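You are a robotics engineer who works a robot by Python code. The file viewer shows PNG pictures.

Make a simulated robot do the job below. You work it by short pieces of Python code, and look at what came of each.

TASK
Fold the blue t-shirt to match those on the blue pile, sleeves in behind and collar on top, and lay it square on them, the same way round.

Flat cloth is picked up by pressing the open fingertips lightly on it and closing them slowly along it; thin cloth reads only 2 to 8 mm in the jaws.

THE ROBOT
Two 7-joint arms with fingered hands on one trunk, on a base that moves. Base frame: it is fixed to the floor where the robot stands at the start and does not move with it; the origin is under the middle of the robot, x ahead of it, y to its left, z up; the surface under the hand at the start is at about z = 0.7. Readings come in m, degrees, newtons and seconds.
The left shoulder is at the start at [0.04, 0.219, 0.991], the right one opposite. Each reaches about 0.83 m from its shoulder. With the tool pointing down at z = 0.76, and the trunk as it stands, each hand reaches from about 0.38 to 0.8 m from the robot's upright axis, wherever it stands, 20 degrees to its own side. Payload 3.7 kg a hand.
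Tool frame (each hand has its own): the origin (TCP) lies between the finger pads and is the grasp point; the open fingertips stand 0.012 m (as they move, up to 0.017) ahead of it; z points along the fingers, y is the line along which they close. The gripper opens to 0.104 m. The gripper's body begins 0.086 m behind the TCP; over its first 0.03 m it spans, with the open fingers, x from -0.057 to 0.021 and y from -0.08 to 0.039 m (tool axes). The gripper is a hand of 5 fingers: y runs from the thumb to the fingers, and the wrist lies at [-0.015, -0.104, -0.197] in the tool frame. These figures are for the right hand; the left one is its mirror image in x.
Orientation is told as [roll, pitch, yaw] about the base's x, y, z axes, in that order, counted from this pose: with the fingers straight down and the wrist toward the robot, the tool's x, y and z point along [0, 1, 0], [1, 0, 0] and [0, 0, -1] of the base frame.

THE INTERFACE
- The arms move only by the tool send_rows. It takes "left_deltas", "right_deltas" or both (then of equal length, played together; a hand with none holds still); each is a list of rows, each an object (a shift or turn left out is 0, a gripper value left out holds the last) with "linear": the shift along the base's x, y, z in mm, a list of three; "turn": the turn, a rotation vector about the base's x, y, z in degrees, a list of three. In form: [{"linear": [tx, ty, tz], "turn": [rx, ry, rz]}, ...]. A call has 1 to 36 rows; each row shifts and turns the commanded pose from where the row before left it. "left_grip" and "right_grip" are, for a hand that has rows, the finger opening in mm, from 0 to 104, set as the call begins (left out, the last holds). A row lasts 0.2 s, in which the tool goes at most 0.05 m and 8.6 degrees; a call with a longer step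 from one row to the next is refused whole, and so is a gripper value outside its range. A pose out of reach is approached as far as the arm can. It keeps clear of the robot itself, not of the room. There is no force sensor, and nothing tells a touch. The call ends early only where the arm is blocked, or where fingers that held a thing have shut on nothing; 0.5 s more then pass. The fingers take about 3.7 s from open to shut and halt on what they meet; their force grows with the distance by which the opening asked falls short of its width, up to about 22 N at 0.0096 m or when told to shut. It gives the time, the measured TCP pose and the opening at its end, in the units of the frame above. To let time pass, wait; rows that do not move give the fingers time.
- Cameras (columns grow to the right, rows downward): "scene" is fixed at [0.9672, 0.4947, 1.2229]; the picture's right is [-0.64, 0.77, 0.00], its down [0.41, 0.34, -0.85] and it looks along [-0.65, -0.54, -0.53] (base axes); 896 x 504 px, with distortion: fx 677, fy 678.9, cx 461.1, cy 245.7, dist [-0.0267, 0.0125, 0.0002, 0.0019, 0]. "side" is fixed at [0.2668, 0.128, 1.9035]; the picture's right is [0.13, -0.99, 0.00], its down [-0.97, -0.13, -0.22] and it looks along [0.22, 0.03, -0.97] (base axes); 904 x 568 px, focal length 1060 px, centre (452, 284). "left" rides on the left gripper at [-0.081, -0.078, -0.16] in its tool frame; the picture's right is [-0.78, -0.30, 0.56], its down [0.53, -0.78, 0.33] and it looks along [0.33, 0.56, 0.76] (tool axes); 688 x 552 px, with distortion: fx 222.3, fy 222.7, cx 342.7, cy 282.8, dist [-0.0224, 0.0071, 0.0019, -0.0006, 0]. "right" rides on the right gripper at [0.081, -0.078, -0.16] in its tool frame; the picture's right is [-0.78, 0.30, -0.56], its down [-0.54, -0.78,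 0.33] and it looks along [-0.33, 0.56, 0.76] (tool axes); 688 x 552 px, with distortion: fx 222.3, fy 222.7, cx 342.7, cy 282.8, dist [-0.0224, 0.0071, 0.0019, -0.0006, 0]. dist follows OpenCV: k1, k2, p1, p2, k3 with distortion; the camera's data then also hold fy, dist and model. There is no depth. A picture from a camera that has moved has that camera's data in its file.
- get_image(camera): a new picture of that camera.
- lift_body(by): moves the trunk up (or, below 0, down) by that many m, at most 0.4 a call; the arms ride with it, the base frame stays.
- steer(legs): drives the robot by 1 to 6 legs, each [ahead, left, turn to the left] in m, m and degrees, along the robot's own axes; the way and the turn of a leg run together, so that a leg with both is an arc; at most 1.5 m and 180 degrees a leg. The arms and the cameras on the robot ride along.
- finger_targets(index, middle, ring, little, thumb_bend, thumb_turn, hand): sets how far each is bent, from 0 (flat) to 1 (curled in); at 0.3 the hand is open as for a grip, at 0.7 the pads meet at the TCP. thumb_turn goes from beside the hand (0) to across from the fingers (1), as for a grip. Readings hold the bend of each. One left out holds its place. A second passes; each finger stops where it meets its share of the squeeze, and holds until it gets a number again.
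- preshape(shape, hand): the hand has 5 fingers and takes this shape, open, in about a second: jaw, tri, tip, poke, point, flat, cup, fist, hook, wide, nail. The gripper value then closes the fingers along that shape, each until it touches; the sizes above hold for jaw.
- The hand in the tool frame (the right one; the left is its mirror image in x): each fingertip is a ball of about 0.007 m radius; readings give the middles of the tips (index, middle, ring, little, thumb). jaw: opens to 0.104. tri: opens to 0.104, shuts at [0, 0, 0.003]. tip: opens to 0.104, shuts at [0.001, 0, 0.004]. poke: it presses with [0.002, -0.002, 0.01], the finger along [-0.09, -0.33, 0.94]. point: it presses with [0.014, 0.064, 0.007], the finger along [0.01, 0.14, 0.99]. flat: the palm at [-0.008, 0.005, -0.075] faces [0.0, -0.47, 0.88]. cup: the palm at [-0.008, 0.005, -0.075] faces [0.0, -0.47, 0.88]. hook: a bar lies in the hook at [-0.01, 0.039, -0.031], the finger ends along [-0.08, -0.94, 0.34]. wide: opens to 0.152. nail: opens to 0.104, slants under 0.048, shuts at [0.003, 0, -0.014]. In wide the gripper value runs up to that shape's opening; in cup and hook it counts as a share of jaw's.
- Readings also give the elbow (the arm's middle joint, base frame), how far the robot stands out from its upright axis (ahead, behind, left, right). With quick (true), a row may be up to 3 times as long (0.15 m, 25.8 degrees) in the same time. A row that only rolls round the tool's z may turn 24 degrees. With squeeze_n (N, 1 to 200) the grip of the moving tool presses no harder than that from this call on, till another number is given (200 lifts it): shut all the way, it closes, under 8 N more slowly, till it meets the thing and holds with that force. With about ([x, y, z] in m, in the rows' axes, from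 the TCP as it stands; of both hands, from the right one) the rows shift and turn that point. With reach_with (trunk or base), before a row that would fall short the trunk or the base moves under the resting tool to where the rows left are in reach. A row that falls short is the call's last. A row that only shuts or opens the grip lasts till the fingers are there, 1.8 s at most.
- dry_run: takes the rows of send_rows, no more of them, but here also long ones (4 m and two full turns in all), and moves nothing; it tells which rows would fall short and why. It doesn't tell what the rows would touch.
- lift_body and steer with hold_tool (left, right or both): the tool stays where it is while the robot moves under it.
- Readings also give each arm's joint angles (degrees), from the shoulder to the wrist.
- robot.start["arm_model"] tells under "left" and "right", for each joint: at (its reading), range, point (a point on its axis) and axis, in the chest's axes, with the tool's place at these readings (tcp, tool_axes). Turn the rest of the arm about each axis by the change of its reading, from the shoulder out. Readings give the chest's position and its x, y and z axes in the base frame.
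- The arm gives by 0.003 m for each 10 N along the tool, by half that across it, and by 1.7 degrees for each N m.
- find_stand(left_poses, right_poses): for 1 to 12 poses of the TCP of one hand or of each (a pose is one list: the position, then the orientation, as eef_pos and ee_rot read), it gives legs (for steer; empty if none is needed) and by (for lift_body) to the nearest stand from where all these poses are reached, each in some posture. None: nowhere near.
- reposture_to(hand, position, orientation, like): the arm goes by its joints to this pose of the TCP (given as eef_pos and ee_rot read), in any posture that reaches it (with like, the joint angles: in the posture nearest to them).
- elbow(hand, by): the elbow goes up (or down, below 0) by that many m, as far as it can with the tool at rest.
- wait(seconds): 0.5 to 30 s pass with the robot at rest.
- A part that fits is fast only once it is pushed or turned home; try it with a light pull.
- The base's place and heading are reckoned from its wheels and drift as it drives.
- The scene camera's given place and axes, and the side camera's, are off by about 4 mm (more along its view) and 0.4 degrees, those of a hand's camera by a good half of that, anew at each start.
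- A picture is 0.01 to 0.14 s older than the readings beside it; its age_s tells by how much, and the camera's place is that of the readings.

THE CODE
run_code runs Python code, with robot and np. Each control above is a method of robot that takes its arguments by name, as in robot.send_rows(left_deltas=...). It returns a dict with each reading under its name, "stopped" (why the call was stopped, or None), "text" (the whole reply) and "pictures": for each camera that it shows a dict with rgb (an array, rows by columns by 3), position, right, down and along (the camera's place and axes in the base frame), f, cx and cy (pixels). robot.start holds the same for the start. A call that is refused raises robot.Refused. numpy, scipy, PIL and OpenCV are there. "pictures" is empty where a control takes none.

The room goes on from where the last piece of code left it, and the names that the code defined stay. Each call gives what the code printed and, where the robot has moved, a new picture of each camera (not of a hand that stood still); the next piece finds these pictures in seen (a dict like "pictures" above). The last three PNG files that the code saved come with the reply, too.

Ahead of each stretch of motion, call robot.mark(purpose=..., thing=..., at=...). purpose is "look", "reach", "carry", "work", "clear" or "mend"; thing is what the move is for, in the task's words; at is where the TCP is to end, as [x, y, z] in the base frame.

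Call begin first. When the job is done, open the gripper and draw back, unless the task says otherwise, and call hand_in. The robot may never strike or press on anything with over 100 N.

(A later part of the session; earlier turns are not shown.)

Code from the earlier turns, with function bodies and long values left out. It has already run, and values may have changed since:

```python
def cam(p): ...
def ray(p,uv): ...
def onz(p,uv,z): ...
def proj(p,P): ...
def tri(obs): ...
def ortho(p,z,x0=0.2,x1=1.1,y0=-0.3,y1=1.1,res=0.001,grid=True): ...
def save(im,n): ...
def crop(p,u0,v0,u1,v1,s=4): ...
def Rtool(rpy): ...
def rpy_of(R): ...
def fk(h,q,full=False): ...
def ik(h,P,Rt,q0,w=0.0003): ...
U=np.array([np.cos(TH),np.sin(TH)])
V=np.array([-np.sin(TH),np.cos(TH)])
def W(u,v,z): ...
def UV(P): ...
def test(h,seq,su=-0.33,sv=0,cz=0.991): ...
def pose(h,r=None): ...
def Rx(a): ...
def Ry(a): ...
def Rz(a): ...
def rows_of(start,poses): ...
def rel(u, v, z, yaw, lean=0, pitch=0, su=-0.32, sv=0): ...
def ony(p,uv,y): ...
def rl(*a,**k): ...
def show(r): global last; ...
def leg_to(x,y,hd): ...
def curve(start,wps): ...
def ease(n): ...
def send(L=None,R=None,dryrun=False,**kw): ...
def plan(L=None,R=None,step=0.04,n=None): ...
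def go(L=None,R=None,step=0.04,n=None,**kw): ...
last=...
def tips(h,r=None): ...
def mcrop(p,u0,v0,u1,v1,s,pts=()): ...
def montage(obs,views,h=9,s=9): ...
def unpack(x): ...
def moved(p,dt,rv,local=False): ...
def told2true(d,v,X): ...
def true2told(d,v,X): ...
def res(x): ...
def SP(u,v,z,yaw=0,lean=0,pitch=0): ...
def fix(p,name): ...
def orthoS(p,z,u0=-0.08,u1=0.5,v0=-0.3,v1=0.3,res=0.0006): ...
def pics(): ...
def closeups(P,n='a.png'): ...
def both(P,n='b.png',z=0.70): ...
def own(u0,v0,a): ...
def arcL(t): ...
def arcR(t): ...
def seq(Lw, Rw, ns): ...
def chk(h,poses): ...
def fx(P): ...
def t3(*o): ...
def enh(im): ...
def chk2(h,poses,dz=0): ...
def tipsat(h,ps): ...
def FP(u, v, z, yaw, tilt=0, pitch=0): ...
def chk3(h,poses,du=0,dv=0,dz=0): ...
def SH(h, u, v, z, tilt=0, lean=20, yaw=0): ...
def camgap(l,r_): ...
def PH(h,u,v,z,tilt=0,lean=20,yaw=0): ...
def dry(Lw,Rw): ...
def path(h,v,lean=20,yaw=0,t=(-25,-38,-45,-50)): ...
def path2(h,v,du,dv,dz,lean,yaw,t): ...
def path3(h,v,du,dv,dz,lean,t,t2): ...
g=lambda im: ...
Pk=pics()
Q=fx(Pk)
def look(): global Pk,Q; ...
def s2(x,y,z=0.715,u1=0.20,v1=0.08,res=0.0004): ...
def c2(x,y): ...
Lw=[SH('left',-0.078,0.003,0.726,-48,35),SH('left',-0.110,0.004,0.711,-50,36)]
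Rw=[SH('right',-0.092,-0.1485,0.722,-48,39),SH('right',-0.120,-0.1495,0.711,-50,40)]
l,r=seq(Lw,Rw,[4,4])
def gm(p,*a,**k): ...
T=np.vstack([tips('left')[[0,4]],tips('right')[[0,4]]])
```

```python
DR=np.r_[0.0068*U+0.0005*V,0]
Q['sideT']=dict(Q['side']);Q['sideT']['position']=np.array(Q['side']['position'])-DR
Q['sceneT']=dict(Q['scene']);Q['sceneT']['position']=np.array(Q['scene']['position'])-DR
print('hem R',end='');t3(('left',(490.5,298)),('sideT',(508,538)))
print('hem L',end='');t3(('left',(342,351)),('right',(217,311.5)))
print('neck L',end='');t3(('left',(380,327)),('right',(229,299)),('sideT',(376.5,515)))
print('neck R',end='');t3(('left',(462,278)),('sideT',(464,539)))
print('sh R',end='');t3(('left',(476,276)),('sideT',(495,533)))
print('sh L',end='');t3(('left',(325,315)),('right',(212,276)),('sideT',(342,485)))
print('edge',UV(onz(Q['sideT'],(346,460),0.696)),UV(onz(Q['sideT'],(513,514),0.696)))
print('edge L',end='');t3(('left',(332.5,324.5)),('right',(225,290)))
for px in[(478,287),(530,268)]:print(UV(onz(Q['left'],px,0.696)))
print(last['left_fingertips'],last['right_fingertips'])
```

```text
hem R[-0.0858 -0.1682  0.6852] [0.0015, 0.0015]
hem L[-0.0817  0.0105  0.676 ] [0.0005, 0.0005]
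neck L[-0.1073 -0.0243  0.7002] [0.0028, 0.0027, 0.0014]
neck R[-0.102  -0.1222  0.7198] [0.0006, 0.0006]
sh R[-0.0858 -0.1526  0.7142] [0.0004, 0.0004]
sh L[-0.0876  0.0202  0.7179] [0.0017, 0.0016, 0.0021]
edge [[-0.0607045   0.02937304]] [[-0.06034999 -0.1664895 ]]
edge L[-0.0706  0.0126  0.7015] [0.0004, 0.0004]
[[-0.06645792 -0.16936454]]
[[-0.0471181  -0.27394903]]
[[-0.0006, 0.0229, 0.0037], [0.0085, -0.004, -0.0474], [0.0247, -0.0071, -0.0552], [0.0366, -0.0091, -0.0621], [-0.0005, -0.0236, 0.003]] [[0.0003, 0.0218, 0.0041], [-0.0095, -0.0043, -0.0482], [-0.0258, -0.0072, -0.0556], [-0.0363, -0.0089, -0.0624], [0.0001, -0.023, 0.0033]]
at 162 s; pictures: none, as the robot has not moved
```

```python
def TH(h,u,v,z,tilt,lean,op):
    p,R=SH(h,u,v,z,tilt,lean);return p-R@np.array([0,-(op/2+0.008),0.003]),R
A1=[TH('left',-0.100,-0.002,0.658,-57,36,0.094)];B1=[TH('right',-0.102,-0.144,0.661,-57,40,0.094)]
A2=[TH('left',-0.0745,-0.004,0.659,-57,36,0.094),TH('left',-0.0745,-0.004,0.706,-57,36,0.094),TH('left',-0.072,-0.004,0.71,-57,36,0.0),TH('left',-0.03,-0.004,0.82,-50,36,0.0),TH('left',0.06,-0.004,0.98,-35,36,0.0)]
B2=[TH('right',-0.0745,-0.143,0.661,-57,40,0.094),TH('right',-0.0745,-0.143,0.706,-57,40,0.094),TH('right',-0.072,-0.143,0.71,-57,40,0.0),TH('right',-0.03,-0.143,0.82,-50,40,0.0),TH('right',0.06,-0.143,0.98,-35,40,0.0)]
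dry(A1+A2,B1+B2)
for h,p in(('left',A2[0]),('right',B2[0])):
    X=p[0]+np.array(last[h+'_fingertips'])@p[1].T;print(h,np.round(np.c_[UV(X),X[:,2]],3)[1:4].tolist(),np.round(np.r_[UV(p[0])[0],p[0][2]],3))
robot.mark(purpose='reach',thing='collar end of the folded blue t-shirt',at=list(W(-0.066,-0.073,0.715)))
l,r=seq(A1,B1,[8])
if send(l,r,dryrun=True):
    rr=send(l,r,left_grip=94,right_grip=94)
    for h in('left','right'):print(UV(tips(h)[[0,4]]),tips(h)[[0,4],2],np.linalg.norm(tips(h)[0]-tips(h)[4]),last[h+'_joint angles'])
def look2():
    global Pk,Q
    Pk=pics();Q=fx(Pk)
    for k in('side','scene'):
        Q[k+'T']=dict(Q[k]);Q[k+'T']['position']=np.array(Q[k]['position'])-DR
    T=np.vstack([tips('left')[[0,4]],tips('right')[[0,4]]])
    save(np.hstack([mcrop(Q['sideT'],300,300,580,568,3,T),mcrop(Q['sceneT'],440,170,720,438,3,T)]),'s.png')
    save(np.hstack([gm(Q['left'],280,190,580,420,3,T),gm(Q['right'],120,190,420,420,3,T)]),'h.png')
look2()
```

```text
every row is in reach
left fingertips at the last pose, as now bent (base frame): [[0.454, 0.209, 0.998], [0.419, 0.253, 1.011], [0.422, 0.271, 1.007], [0.423, 0.285, 1.005], [0.417, 0.217, 0.972]]
right fingertips at the last pose, as now bent (base frame): [[0.43, 0.074, 0.997], [0.382, 0.041, 1.009], [0.38, 0.025, 1.004], [0.377, 0.012, 1.001], [0.393, 0.08, 0.971]]
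left [[-0.077, 0.033, 0.721], [-0.076, 0.05, 0.717], [-0.076, 0.064, 0.714]] [-0.047 -0.002  0.706]
right [[-0.075, -0.183, 0.722], [-0.072, -0.2, 0.717], [-0.072, -0.213, 0.714]] [-0.046 -0.145  0.708]
dry ok
stopped None
time 164.5
left_eef_pos [0.3005, 0.2407, 0.7057]
left_ee_rot [-36.0, -57.2, -10.2]
left_width 0.0925
right_eef_pos [0.273, 0.0984, 0.7082]
right_ee_rot [40.2, -57.0, -10.3]
right_width 0.0901
robot x, y, heading [-0.1904, 0.2602, -9.7]
chest position [-0.1923, 0.2593, 0.9877]
left uvz [-0.0715 -0.0002] 0.7057 err [ 0.6 -0.1  0.3] tips [0.0004, 0.0544, 0.0032] [-0.0002, -0.0553, 0.0032] [0.33, 0.93, 0.95, 0.96, 0.35, 0.98]
right uvz [-0.0736 -0.1452] 0.7082 err [ 0.5  0.7 -0.2] tips [0.0007, 0.054, 0.0045] [-0.001, -0.0547, 0.0035] [0.34, 0.93, 0.95, 0.96, 0.36, 0.98]
["left joints allow a turn about the tool's z of: [250.0, 0.0]", "right joints allow a turn about the tool's z of: [40.0, -50.0]"]
[[-0.03967443 -0.00186007]
 [-0.09939702 -0.00224124]] [0.74989706 0.65787794] 0.10970164082637957 [-6.1, 10.9, -14.0, 107.4, -78.2, 12.3, 108.0]
[[-0.0417075  -0.14183678]
 [-0.10063651 -0.143575  ]] [0.75186232 0.6605172 ] 0.10871789181178974 [-1.6, 27.3, -25.3, 107.1, -162.5, -7.1, -152.7]
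at 165 s; pictures: scene, right, left, side, s.png, h.png
```

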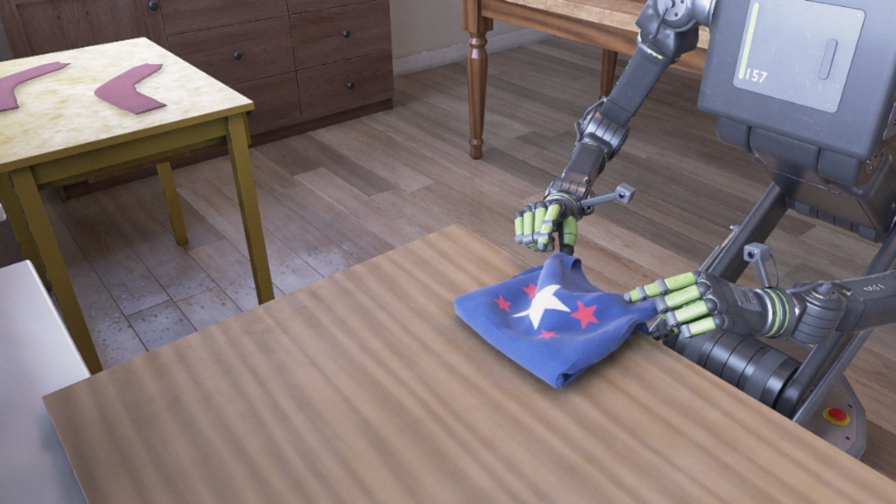

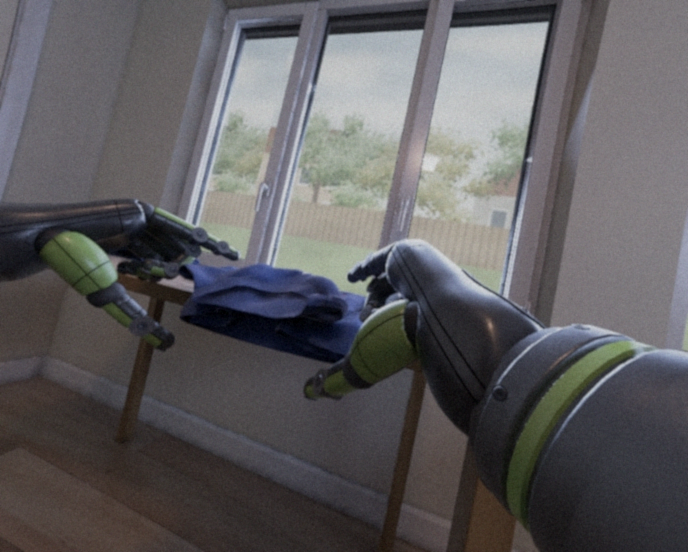

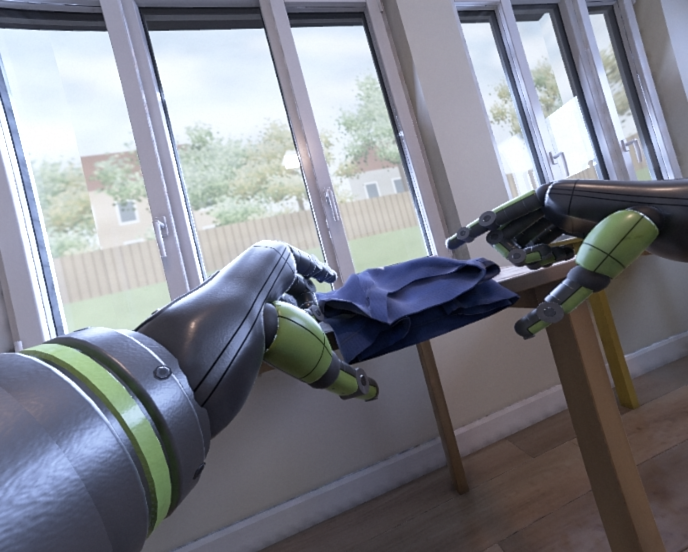

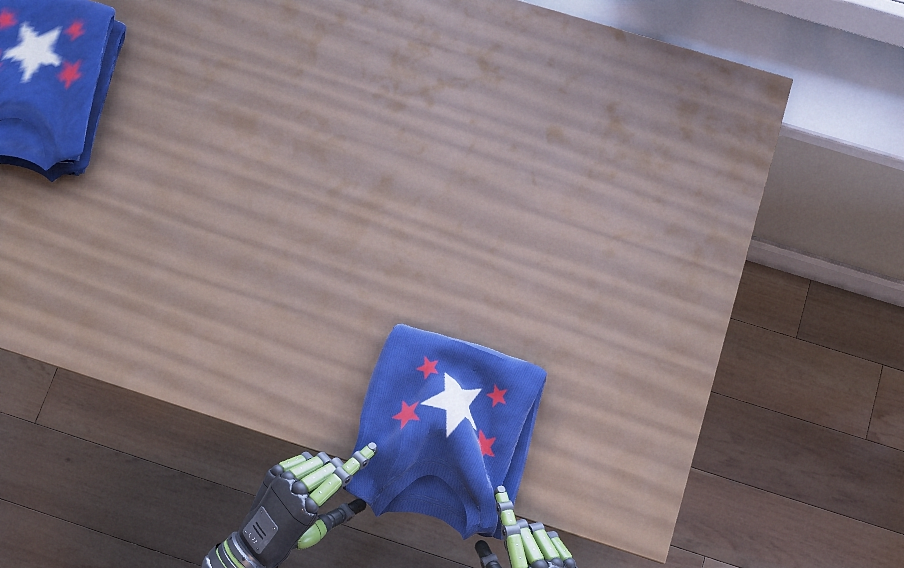

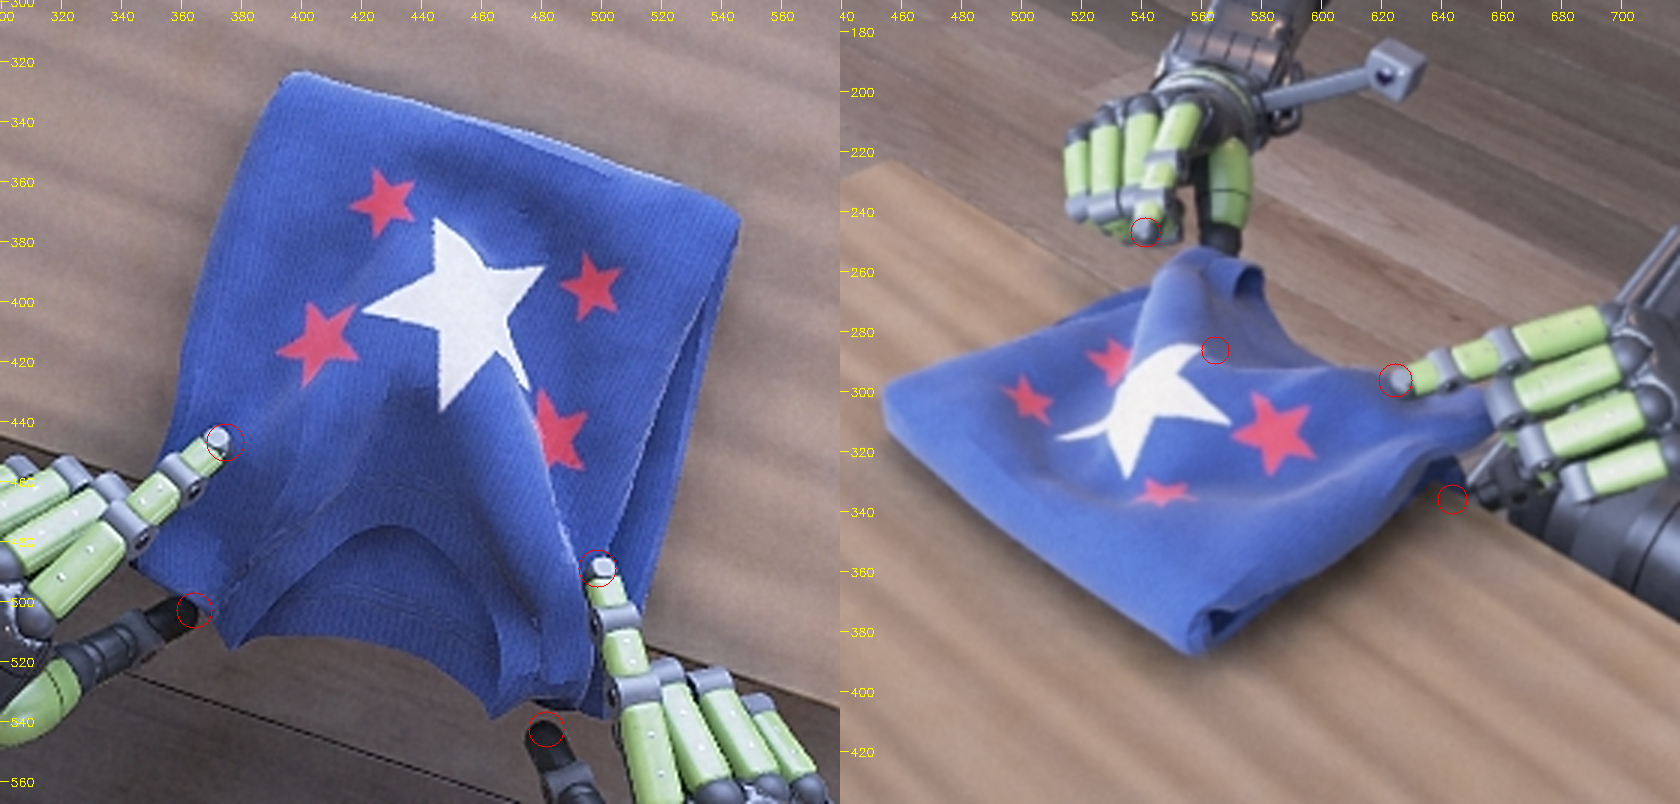

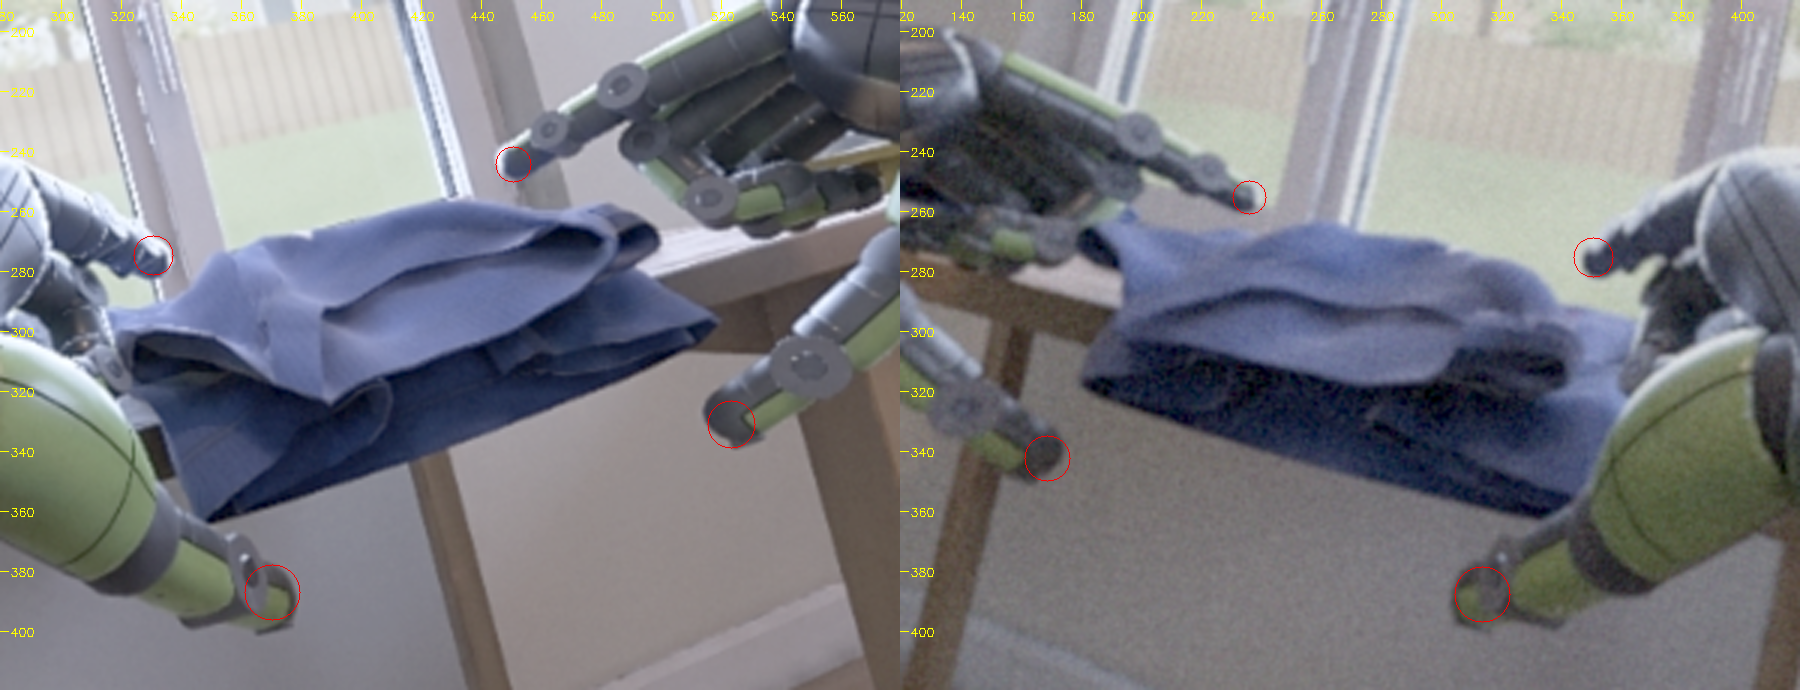

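```python
A2=[TH('left',-0.0745,-0.003,0.659,-71,37,0.094)]
B2=[TH('right',-0.0745,-0.144,0.661,-71,40,0.094)]
A3=[TH('left',-0.0745,-0.003,0.707,-71,37,0.0),TH('left',-0.03,-0.004,0.82,-55,36,0.0),TH('left',0.06,-0.004,0.98,-35,36,0.0)]
B3=[TH('right',-0.0745,-0.144,0.707,-71,40,0.0),TH('right',-0.03,-0.143,0.82,-55,40,0.0),TH('right',0.06,-0.143,0.98,-35,40,0.0)]
dry(A2+A3,B2+B3)
l,r=seq(A2,B2,[5])
if send(l,r,dryrun=True):
    rr=send(l,r)
    for h in('left','right'):print(UV(tips(h)[[0,4]]),tips(h)[[0,4],2],np.linalg.norm(tips(h)[0]-tips(h)[4]),last[h+'_joint angles'])
look2()
```

```text
every row is in reach
left fingertips at the last pose, as now bent (base frame): [[0.48, 0.205, 1.015], [0.419, 0.253, 1.011], [0.422, 0.271, 1.007], [0.423, 0.285, 1.004], [0.392, 0.221, 0.953]]
right fingertips at the last pose, as now bent (base frame): [[0.456, 0.07, 1.015], [0.383, 0.042, 1.01], [0.38, 0.025, 1.004], [0.377, 0.013, 1.001], [0.367, 0.085, 0.953]]
dry ok
stopped None
time 166.4
left_eef_pos [0.3133, 0.2379, 0.7121]
left_ee_rot [-36.7, -71.2, -10.4]
left_width 0.0925
right_eef_pos [0.2885, 0.0956, 0.7137]
right_ee_rot [40.1, -71.2, -10.4]
right_width 0.0901
robot x, y, heading [-0.1904, 0.2602, -9.7]
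chest position [-0.1921, 0.2589, 0.9876]
left uvz [-0.0584 -0.0008] 0.7121 err [0.5 0.4 0.3] tips [0.0004, 0.0544, 0.0032] [-0.0002, -0.0553, 0.0032] [0.33, 0.93, 0.95, 0.96, 0.35, 0.98]
right uvz [-0.0579 -0.1452] 0.7137 err [ 1.   0.6 -0.1] tips [0.0007, 0.054, 0.0045] [-0.001, -0.0547, 0.0035] [0.34, 0.93, 0.95, 0.96, 0.36, 0.98]
["left joints allow a turn about the tool's z of: [220.0, -90.0]", "right joints allow a turn about the tool's z of: [50.0, -30.0]"]
[[-0.03824391 -0.00245647]
 [-0.07393793 -0.00275064]] [0.76269385 0.65896198] 0.10970164082637959 [-4.3, -1.6, -2.9, 96.4, -55.5, 34.1, 71.7]
[[-0.03763092 -0.14187499]
 [-0.07235843 -0.14363767]] [0.76385508 0.66084793] 0.1087178918117896 [4.2, 28.0, -31.7, 95.9, -158.2, -27.2, -162.7]
at 166 s; pictures: scene, right, left, side, s.png, h.png
```

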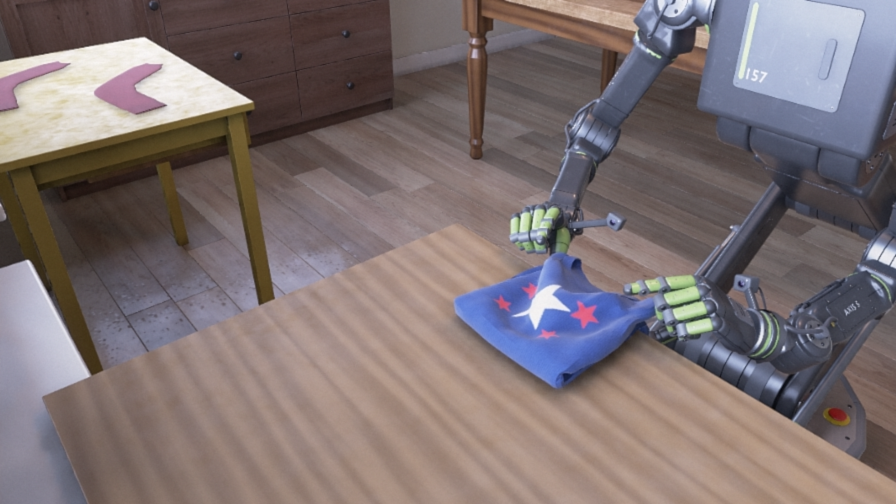

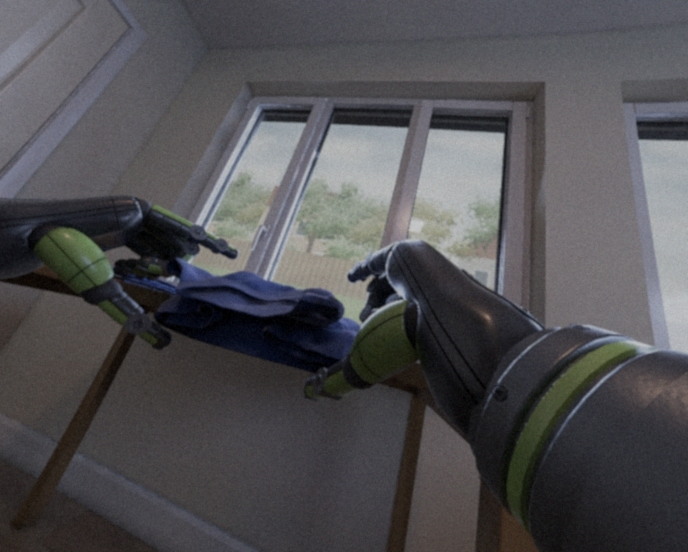

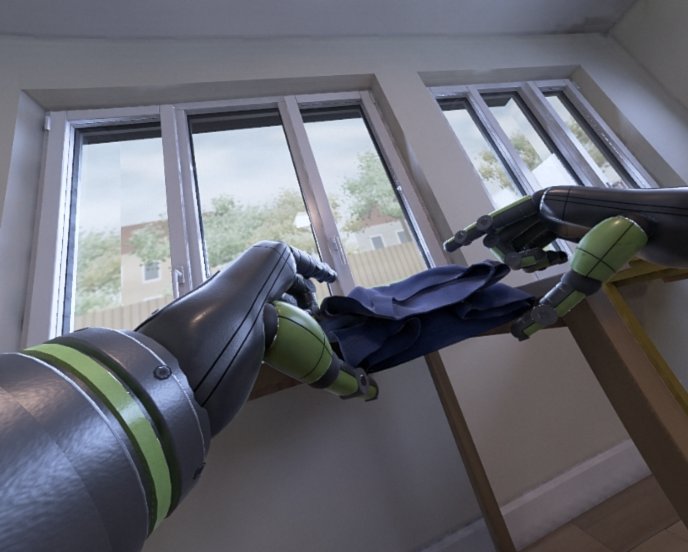

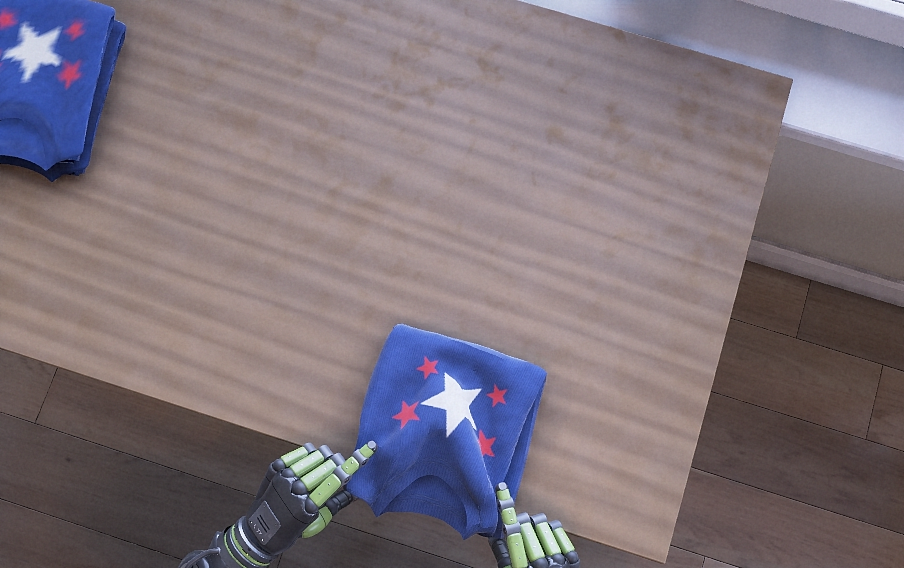

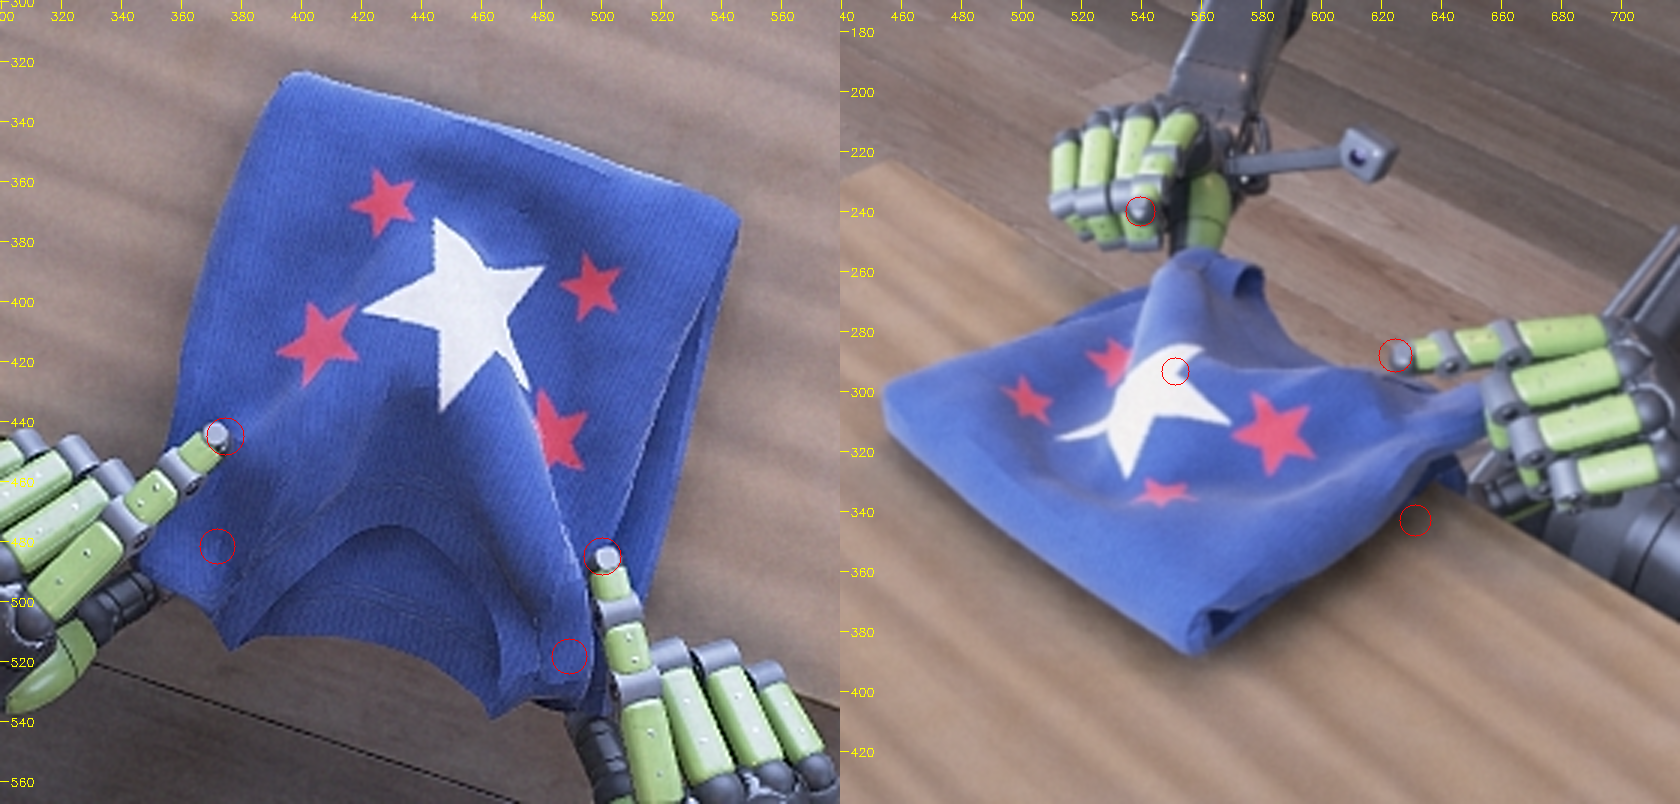

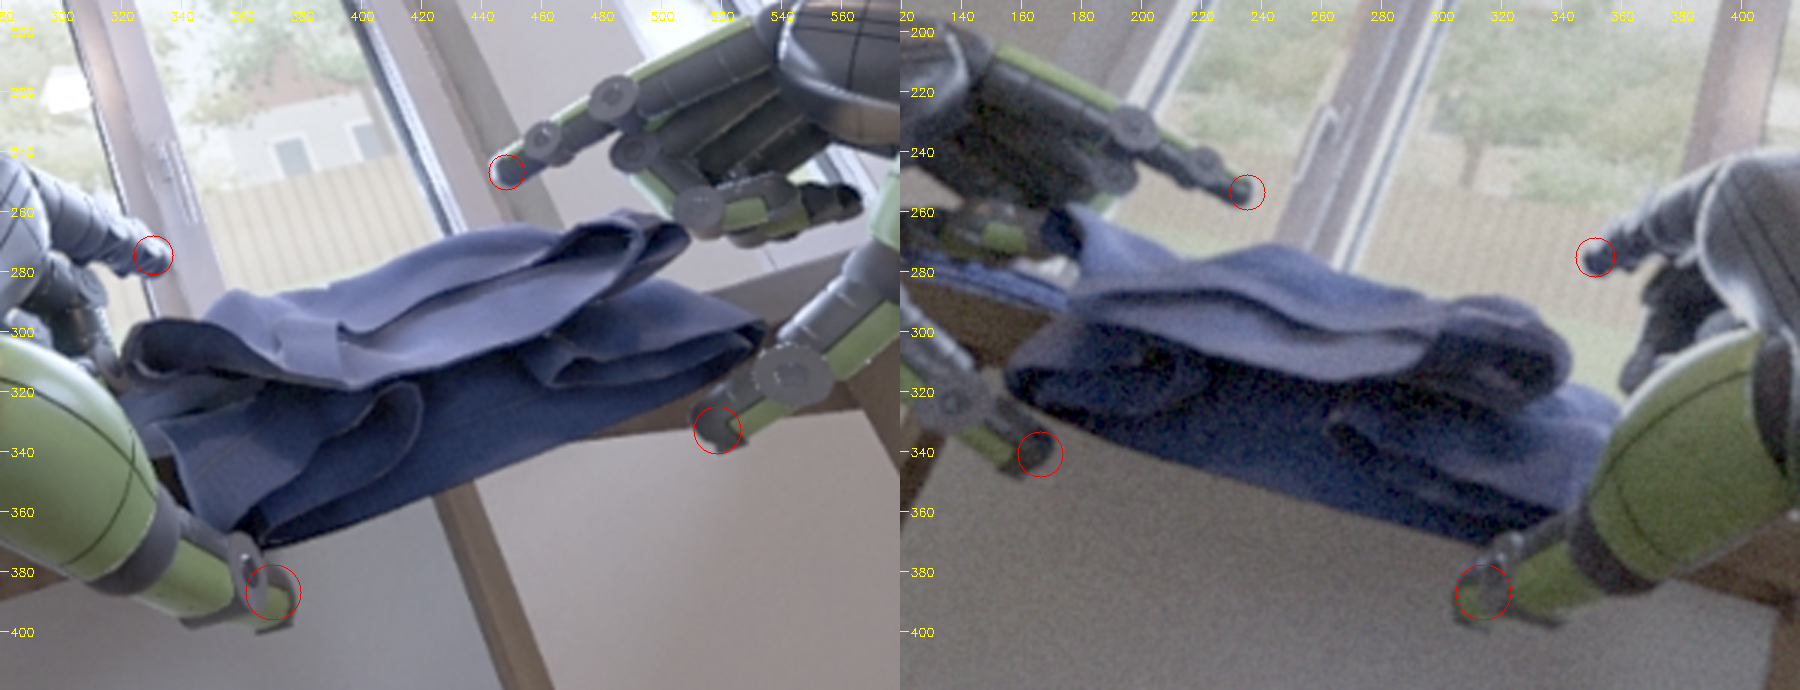

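```python
save(np.vstack([gm(Q['left'],300,290,560,420,6,tips('left')[[4]]),gm(Q['right'],120,280,380,410,6,tips('right')[[4]])]),'h.png')
def curve3(a,pa,b,pb):
    pb=np.array(pb,float);t=np.linspace(0,len(pb)-1,120);C=np.c_[np.interp(t,range(len(pb)),pb[:,0]),np.interp(t,range(len(pb)),pb[:,1])]
    for p in pa:
        best=[]
        for c in C:
            X,e=tri([(Q[a],p),(Q[b],tuple(c))]);best.append((e[0],X))
        es=np.array([b_[0] for b_ in best]);i=es.argmin();X=best[i][1];print(p,np.round(np.r_[UV(X)[0],X[2]],4),round(es[i],4))
curve3('left',[(368,372),(400,363),(440,348),(480,332),(510,321)],'right',[(160,324),(200,339),(240,351),(280,363),(310,371)])
# a straight edge along v, seen from hand cameras: u for assumed heights
for cam,px in[('left',(480,336)),('left',(560,327)),('right',(380,384)),('right',(410,392))]:
    print(cam,px,[np.round(UV(onz(Q[cam],px,z))[0],3).tolist() for z in(0.668,0.672)])
```

```text
(368, 372) [-0.0601 -0.0067  0.6676] 0.0
(400, 363) [-0.0723 -0.0307  0.6685] 0.0003
(440, 348) [-0.1055 -0.049   0.674 ] 0.0
(480, 332) [-0.1356 -0.0584  0.6791] 0.0002
(510, 321) [-0.1456 -0.0699  0.6806] 0.0004
Traceback (most recent call last):
  File "code105", line 12, in <module>
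    print(cam,px,[np.round(UV(onz(Q[cam],px,z))[0],3).tolist() for z in(0.668,0.672)])
                              ~~~^^^^^^^^^^^^^
  File "code1", line 20, in onz
    t,v=ray(p,uv)
        ~~~^^^^^^
  File "code1", line 15, in ray
    R,t,K,d=cam(p)
            ~~~^^^
TypeError: 'str' object is not callable
at 166 s; pictures: h.png
```

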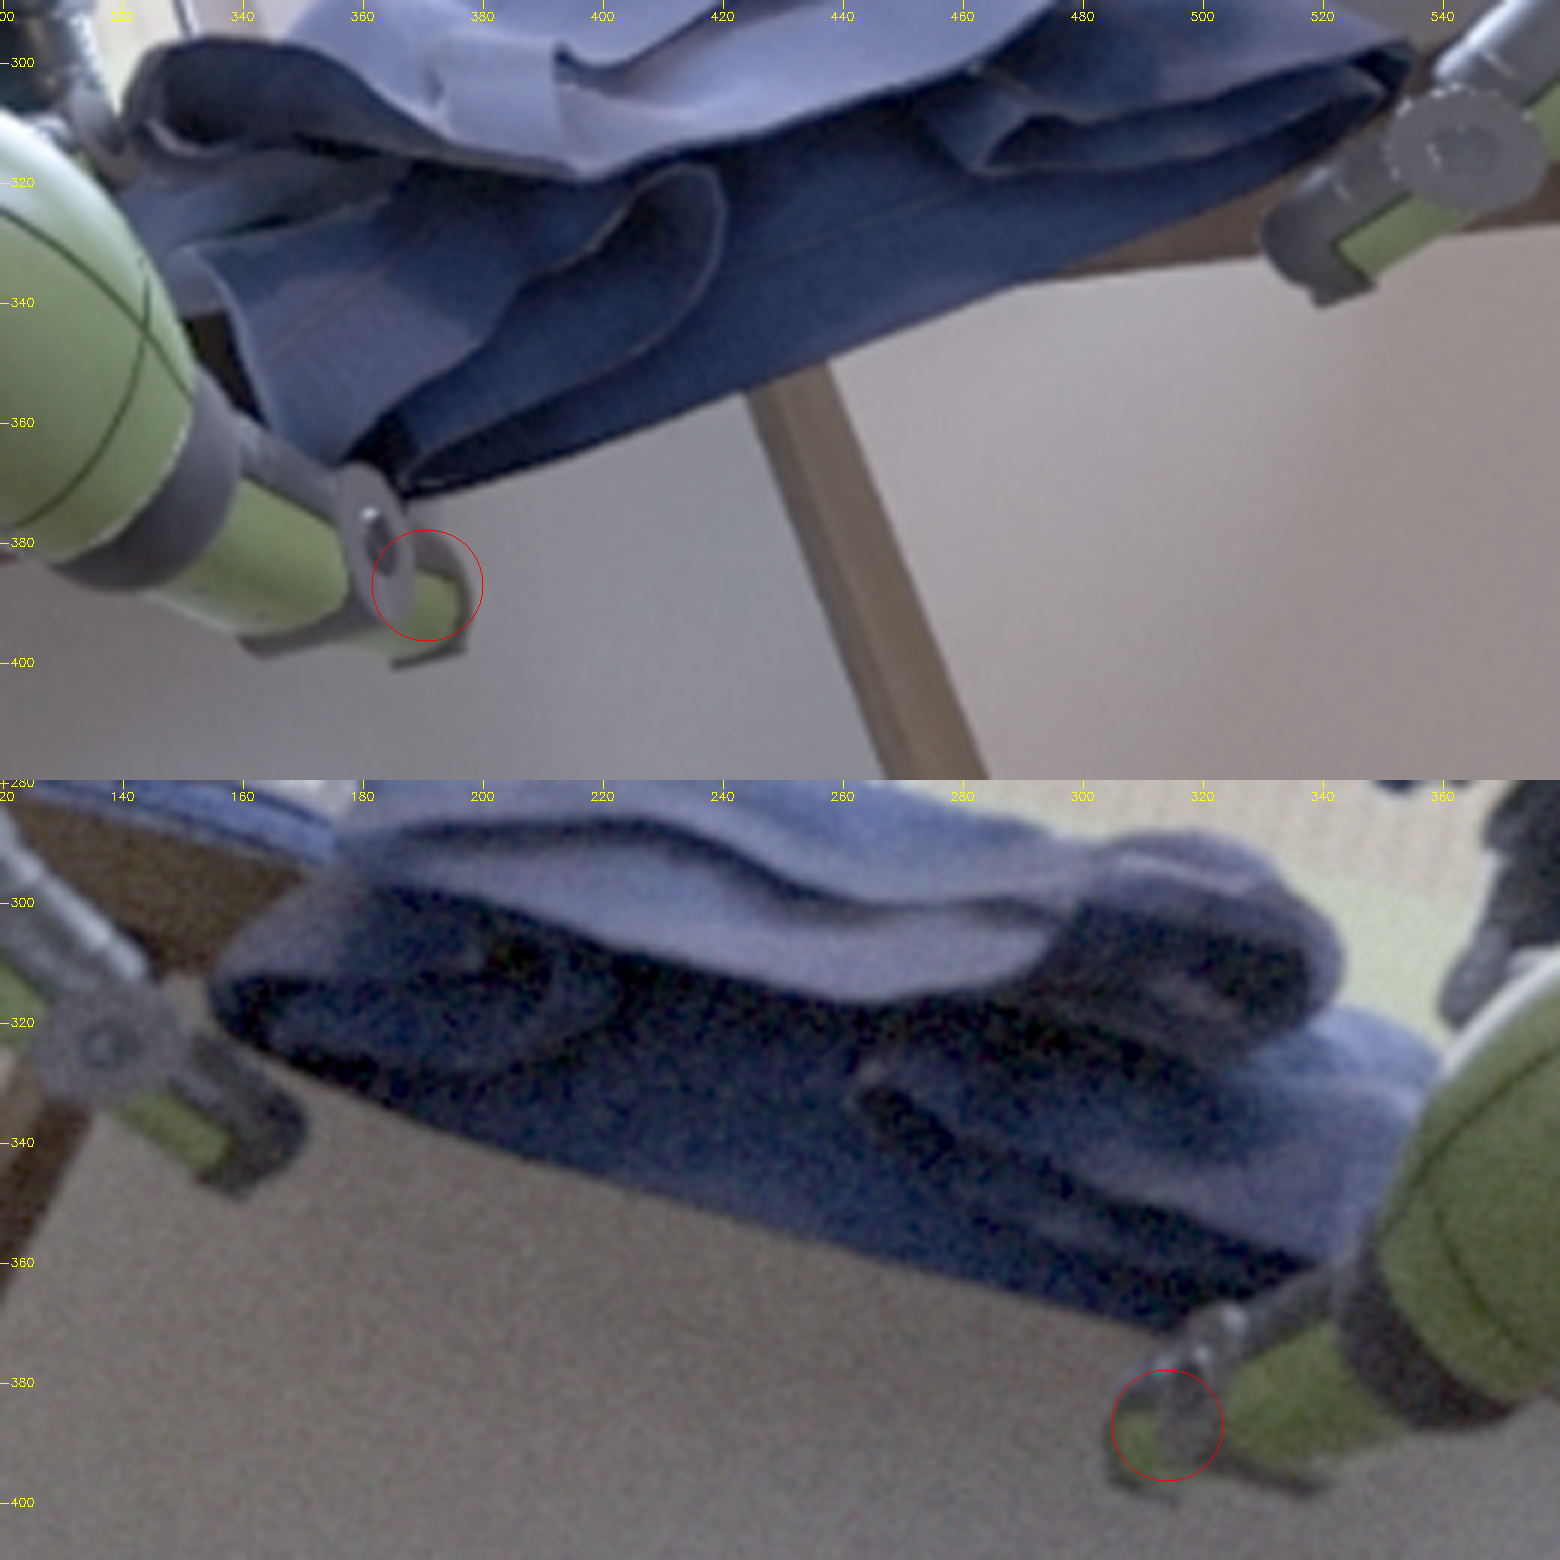

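```python
import linecache
src=''.join(linecache.getlines('code1'))
i=src.index('def cam(');j=src.index('\ndef ',i+5);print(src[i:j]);exec(src[i:j])
def camat(h,pos,rot):
    p0,R0_=pose(h);R1=Rtool(rot);M=R1@R0_.T;q=dict(Q[h])
    q['position']=np.array(pos)+M@(np.array(Q[h]['position'])-p0)
    for k in('right','down','along'):q[k]=M@np.array(Q[h][k])
    return q
Q['l2']=camat('left',[0.2637,0.2521,0.7118],[-36,-50,-10]);Q['l1']=camat('left',[0.2967,0.2447,0.7285],[-35.3,-48.1,-9.9])
curve3('left',[(368,372),(400,363),(440,348),(480,332),(510,321)],'l2',[(345,352),(366,347),(408,334),(450,319.5),(485,302)])
curve3('left',[(368,372),(400,363),(440,348),(480,332),(510,321)],'l1',[(360,382),(423,361),(490,335),(515,323)])
for c_,px in[('left',(480,336)),('left',(556,327))]:
    t_,d_=ray(Q[c_],px);s_=(-0.0607-UV(t_)[0][0])/(np.dot(d_[:2],U));print('table bottom z',(t_+s_*d_)[2],UV(t_+s_*d_))
```

```text
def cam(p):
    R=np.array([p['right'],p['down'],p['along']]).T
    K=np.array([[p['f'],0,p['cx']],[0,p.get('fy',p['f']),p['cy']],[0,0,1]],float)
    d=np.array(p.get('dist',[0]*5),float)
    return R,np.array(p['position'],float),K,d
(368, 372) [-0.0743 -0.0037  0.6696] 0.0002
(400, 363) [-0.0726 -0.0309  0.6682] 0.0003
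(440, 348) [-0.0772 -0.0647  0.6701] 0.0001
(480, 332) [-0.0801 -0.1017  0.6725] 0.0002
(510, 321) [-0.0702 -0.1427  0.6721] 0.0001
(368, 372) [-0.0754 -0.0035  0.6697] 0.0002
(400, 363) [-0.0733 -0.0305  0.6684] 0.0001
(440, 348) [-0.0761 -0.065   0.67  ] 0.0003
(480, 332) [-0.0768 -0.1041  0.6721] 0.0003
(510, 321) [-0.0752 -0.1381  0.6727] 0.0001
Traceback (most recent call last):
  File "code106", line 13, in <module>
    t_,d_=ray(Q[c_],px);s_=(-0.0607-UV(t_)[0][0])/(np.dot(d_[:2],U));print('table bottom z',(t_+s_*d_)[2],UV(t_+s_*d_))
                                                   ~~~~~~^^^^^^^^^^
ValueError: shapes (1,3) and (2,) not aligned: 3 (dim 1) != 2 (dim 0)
at 166 s; pictures: none, as the robot has not moved
```

```python
for c_,px in[('left',(480,336)),('left',(556,327))]:
    t_,d_=ray(Q[c_],px);d_=d_.ravel();s_=(-0.0607-UV(t_)[0][0])/(np.dot(d_[:2],U));print('table bottom z',(t_+s_*d_)[2],UV(t_+s_*d_))
pl=[(-0.071,0.652,-75),(-0.0635,0.653,-78),(-0.0665,0.661,-78),(-0.0715,0.671,-77),(-0.0735,0.680,-76)]
A=[TH('left',u,-0.003,z,t,37,0.094) for u,z,t in pl]
B=[TH('right',u-0.001,-0.144,z+0.001,t+3,40,0.094) for u,z,t in pl]
l,r=seq(A,B,[2,2,2,2,2])
for (p,R) in l: X=p+R@np.array([0,-0.055,0.003]);print(np.round([UV(X)[0][0],X[2]],4),end=' ')
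print(send(l,r,dryrun=True))
```

```text
table bottom z 0.6668311694923548 [[-0.0607     -0.11543697]]
table bottom z 0.6527834449964552 [[-0.0607     -0.19752151]]
[-0.0738  0.657 ] [-0.0724  0.6537] [-0.0708  0.652 ] [-0.0665  0.6521] [-0.0635  0.6531] [-0.0646  0.6562] [-0.0664  0.6608] [-0.0689  0.6655] [-0.0713  0.6704] [-0.0725  0.6749] [-0.0733  0.6783] [-0.0735  0.68  ] dry ok
True
at 166 s; pictures: scene, side
```

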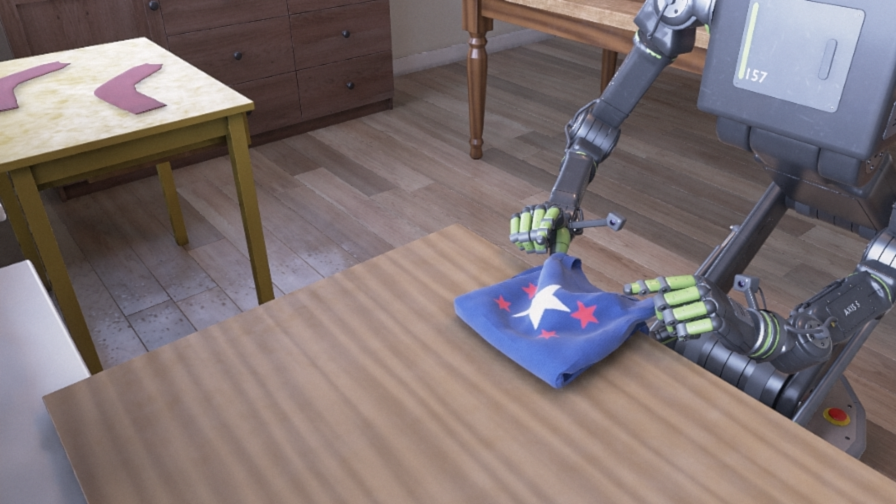

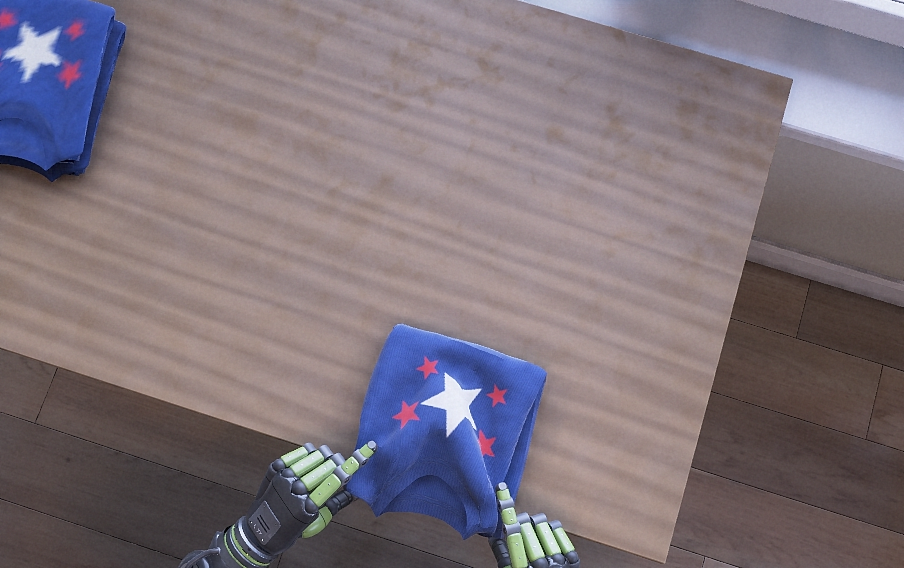

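```python
rr=send(l,r)
for h in('left','right'):print(UV(tips(h)[[0,4]]),tips(h)[[0,4],2],np.linalg.norm(tips(h)[0]-tips(h)[4]),last[h+'_joint angles'])
look2()
T=np.vstack([tips('left')[[0,4]],tips('right')[[0,4]]])
save(np.vstack([gm(Q['left'],290,260,570,420,5,T),gm(Q['right'],110,250,390,410,5,T)]),'h.png')
```

```text
stopped None
time 169.3
left_eef_pos [0.3097, 0.238, 0.734]
left_ee_rot [-37.2, -76.4, -9.8]
left_width 0.0925
right_eef_pos [0.2866, 0.0959, 0.7339]
right_ee_rot [39.6, -73.0, -9.9]
right_width 0.0901
robot x, y, heading [-0.1904, 0.2602, -9.7]
chest position [-0.1921, 0.2589, 0.9878]
left uvz [-0.062  -0.0013] 0.734 err [ 0.5 -0.2  0.1] tips [0.0004, 0.0544, 0.0032] [-0.0002, -0.0553, 0.0032] [0.33, 0.93, 0.95, 0.96, 0.35, 0.98]
right uvz [-0.0598 -0.1452] 0.7339 err [ 0.9  0.5 -0.4] tips [0.0007, 0.054, 0.0045] [-0.001, -0.0547, 0.0035] [0.34, 0.93, 0.95, 0.96, 0.36, 0.98]
["left joints allow a turn about the tool's z of: [210.0, -50.0]", "right joints allow a turn about the tool's z of: [50.0, -30.0]"]
[[-0.04647093 -0.00282688]
 [-0.07261575 -0.0034417 ]] [0.78621846 0.67967964] 0.10970164082637962 [-3.2, 6.1, -10.6, 97.3, -34.8, 30.7, 54.9]
[[-0.04114064 -0.1417679 ]
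 [-0.07261503 -0.14382508]] [0.78465717 0.6806153 ] 0.10871789181178962 [4.0, 28.4, -30.6, 98.9, -158.1, -25.9, -163.4]
at 169 s; pictures: scene, right, left, side, s.png, h.png
```

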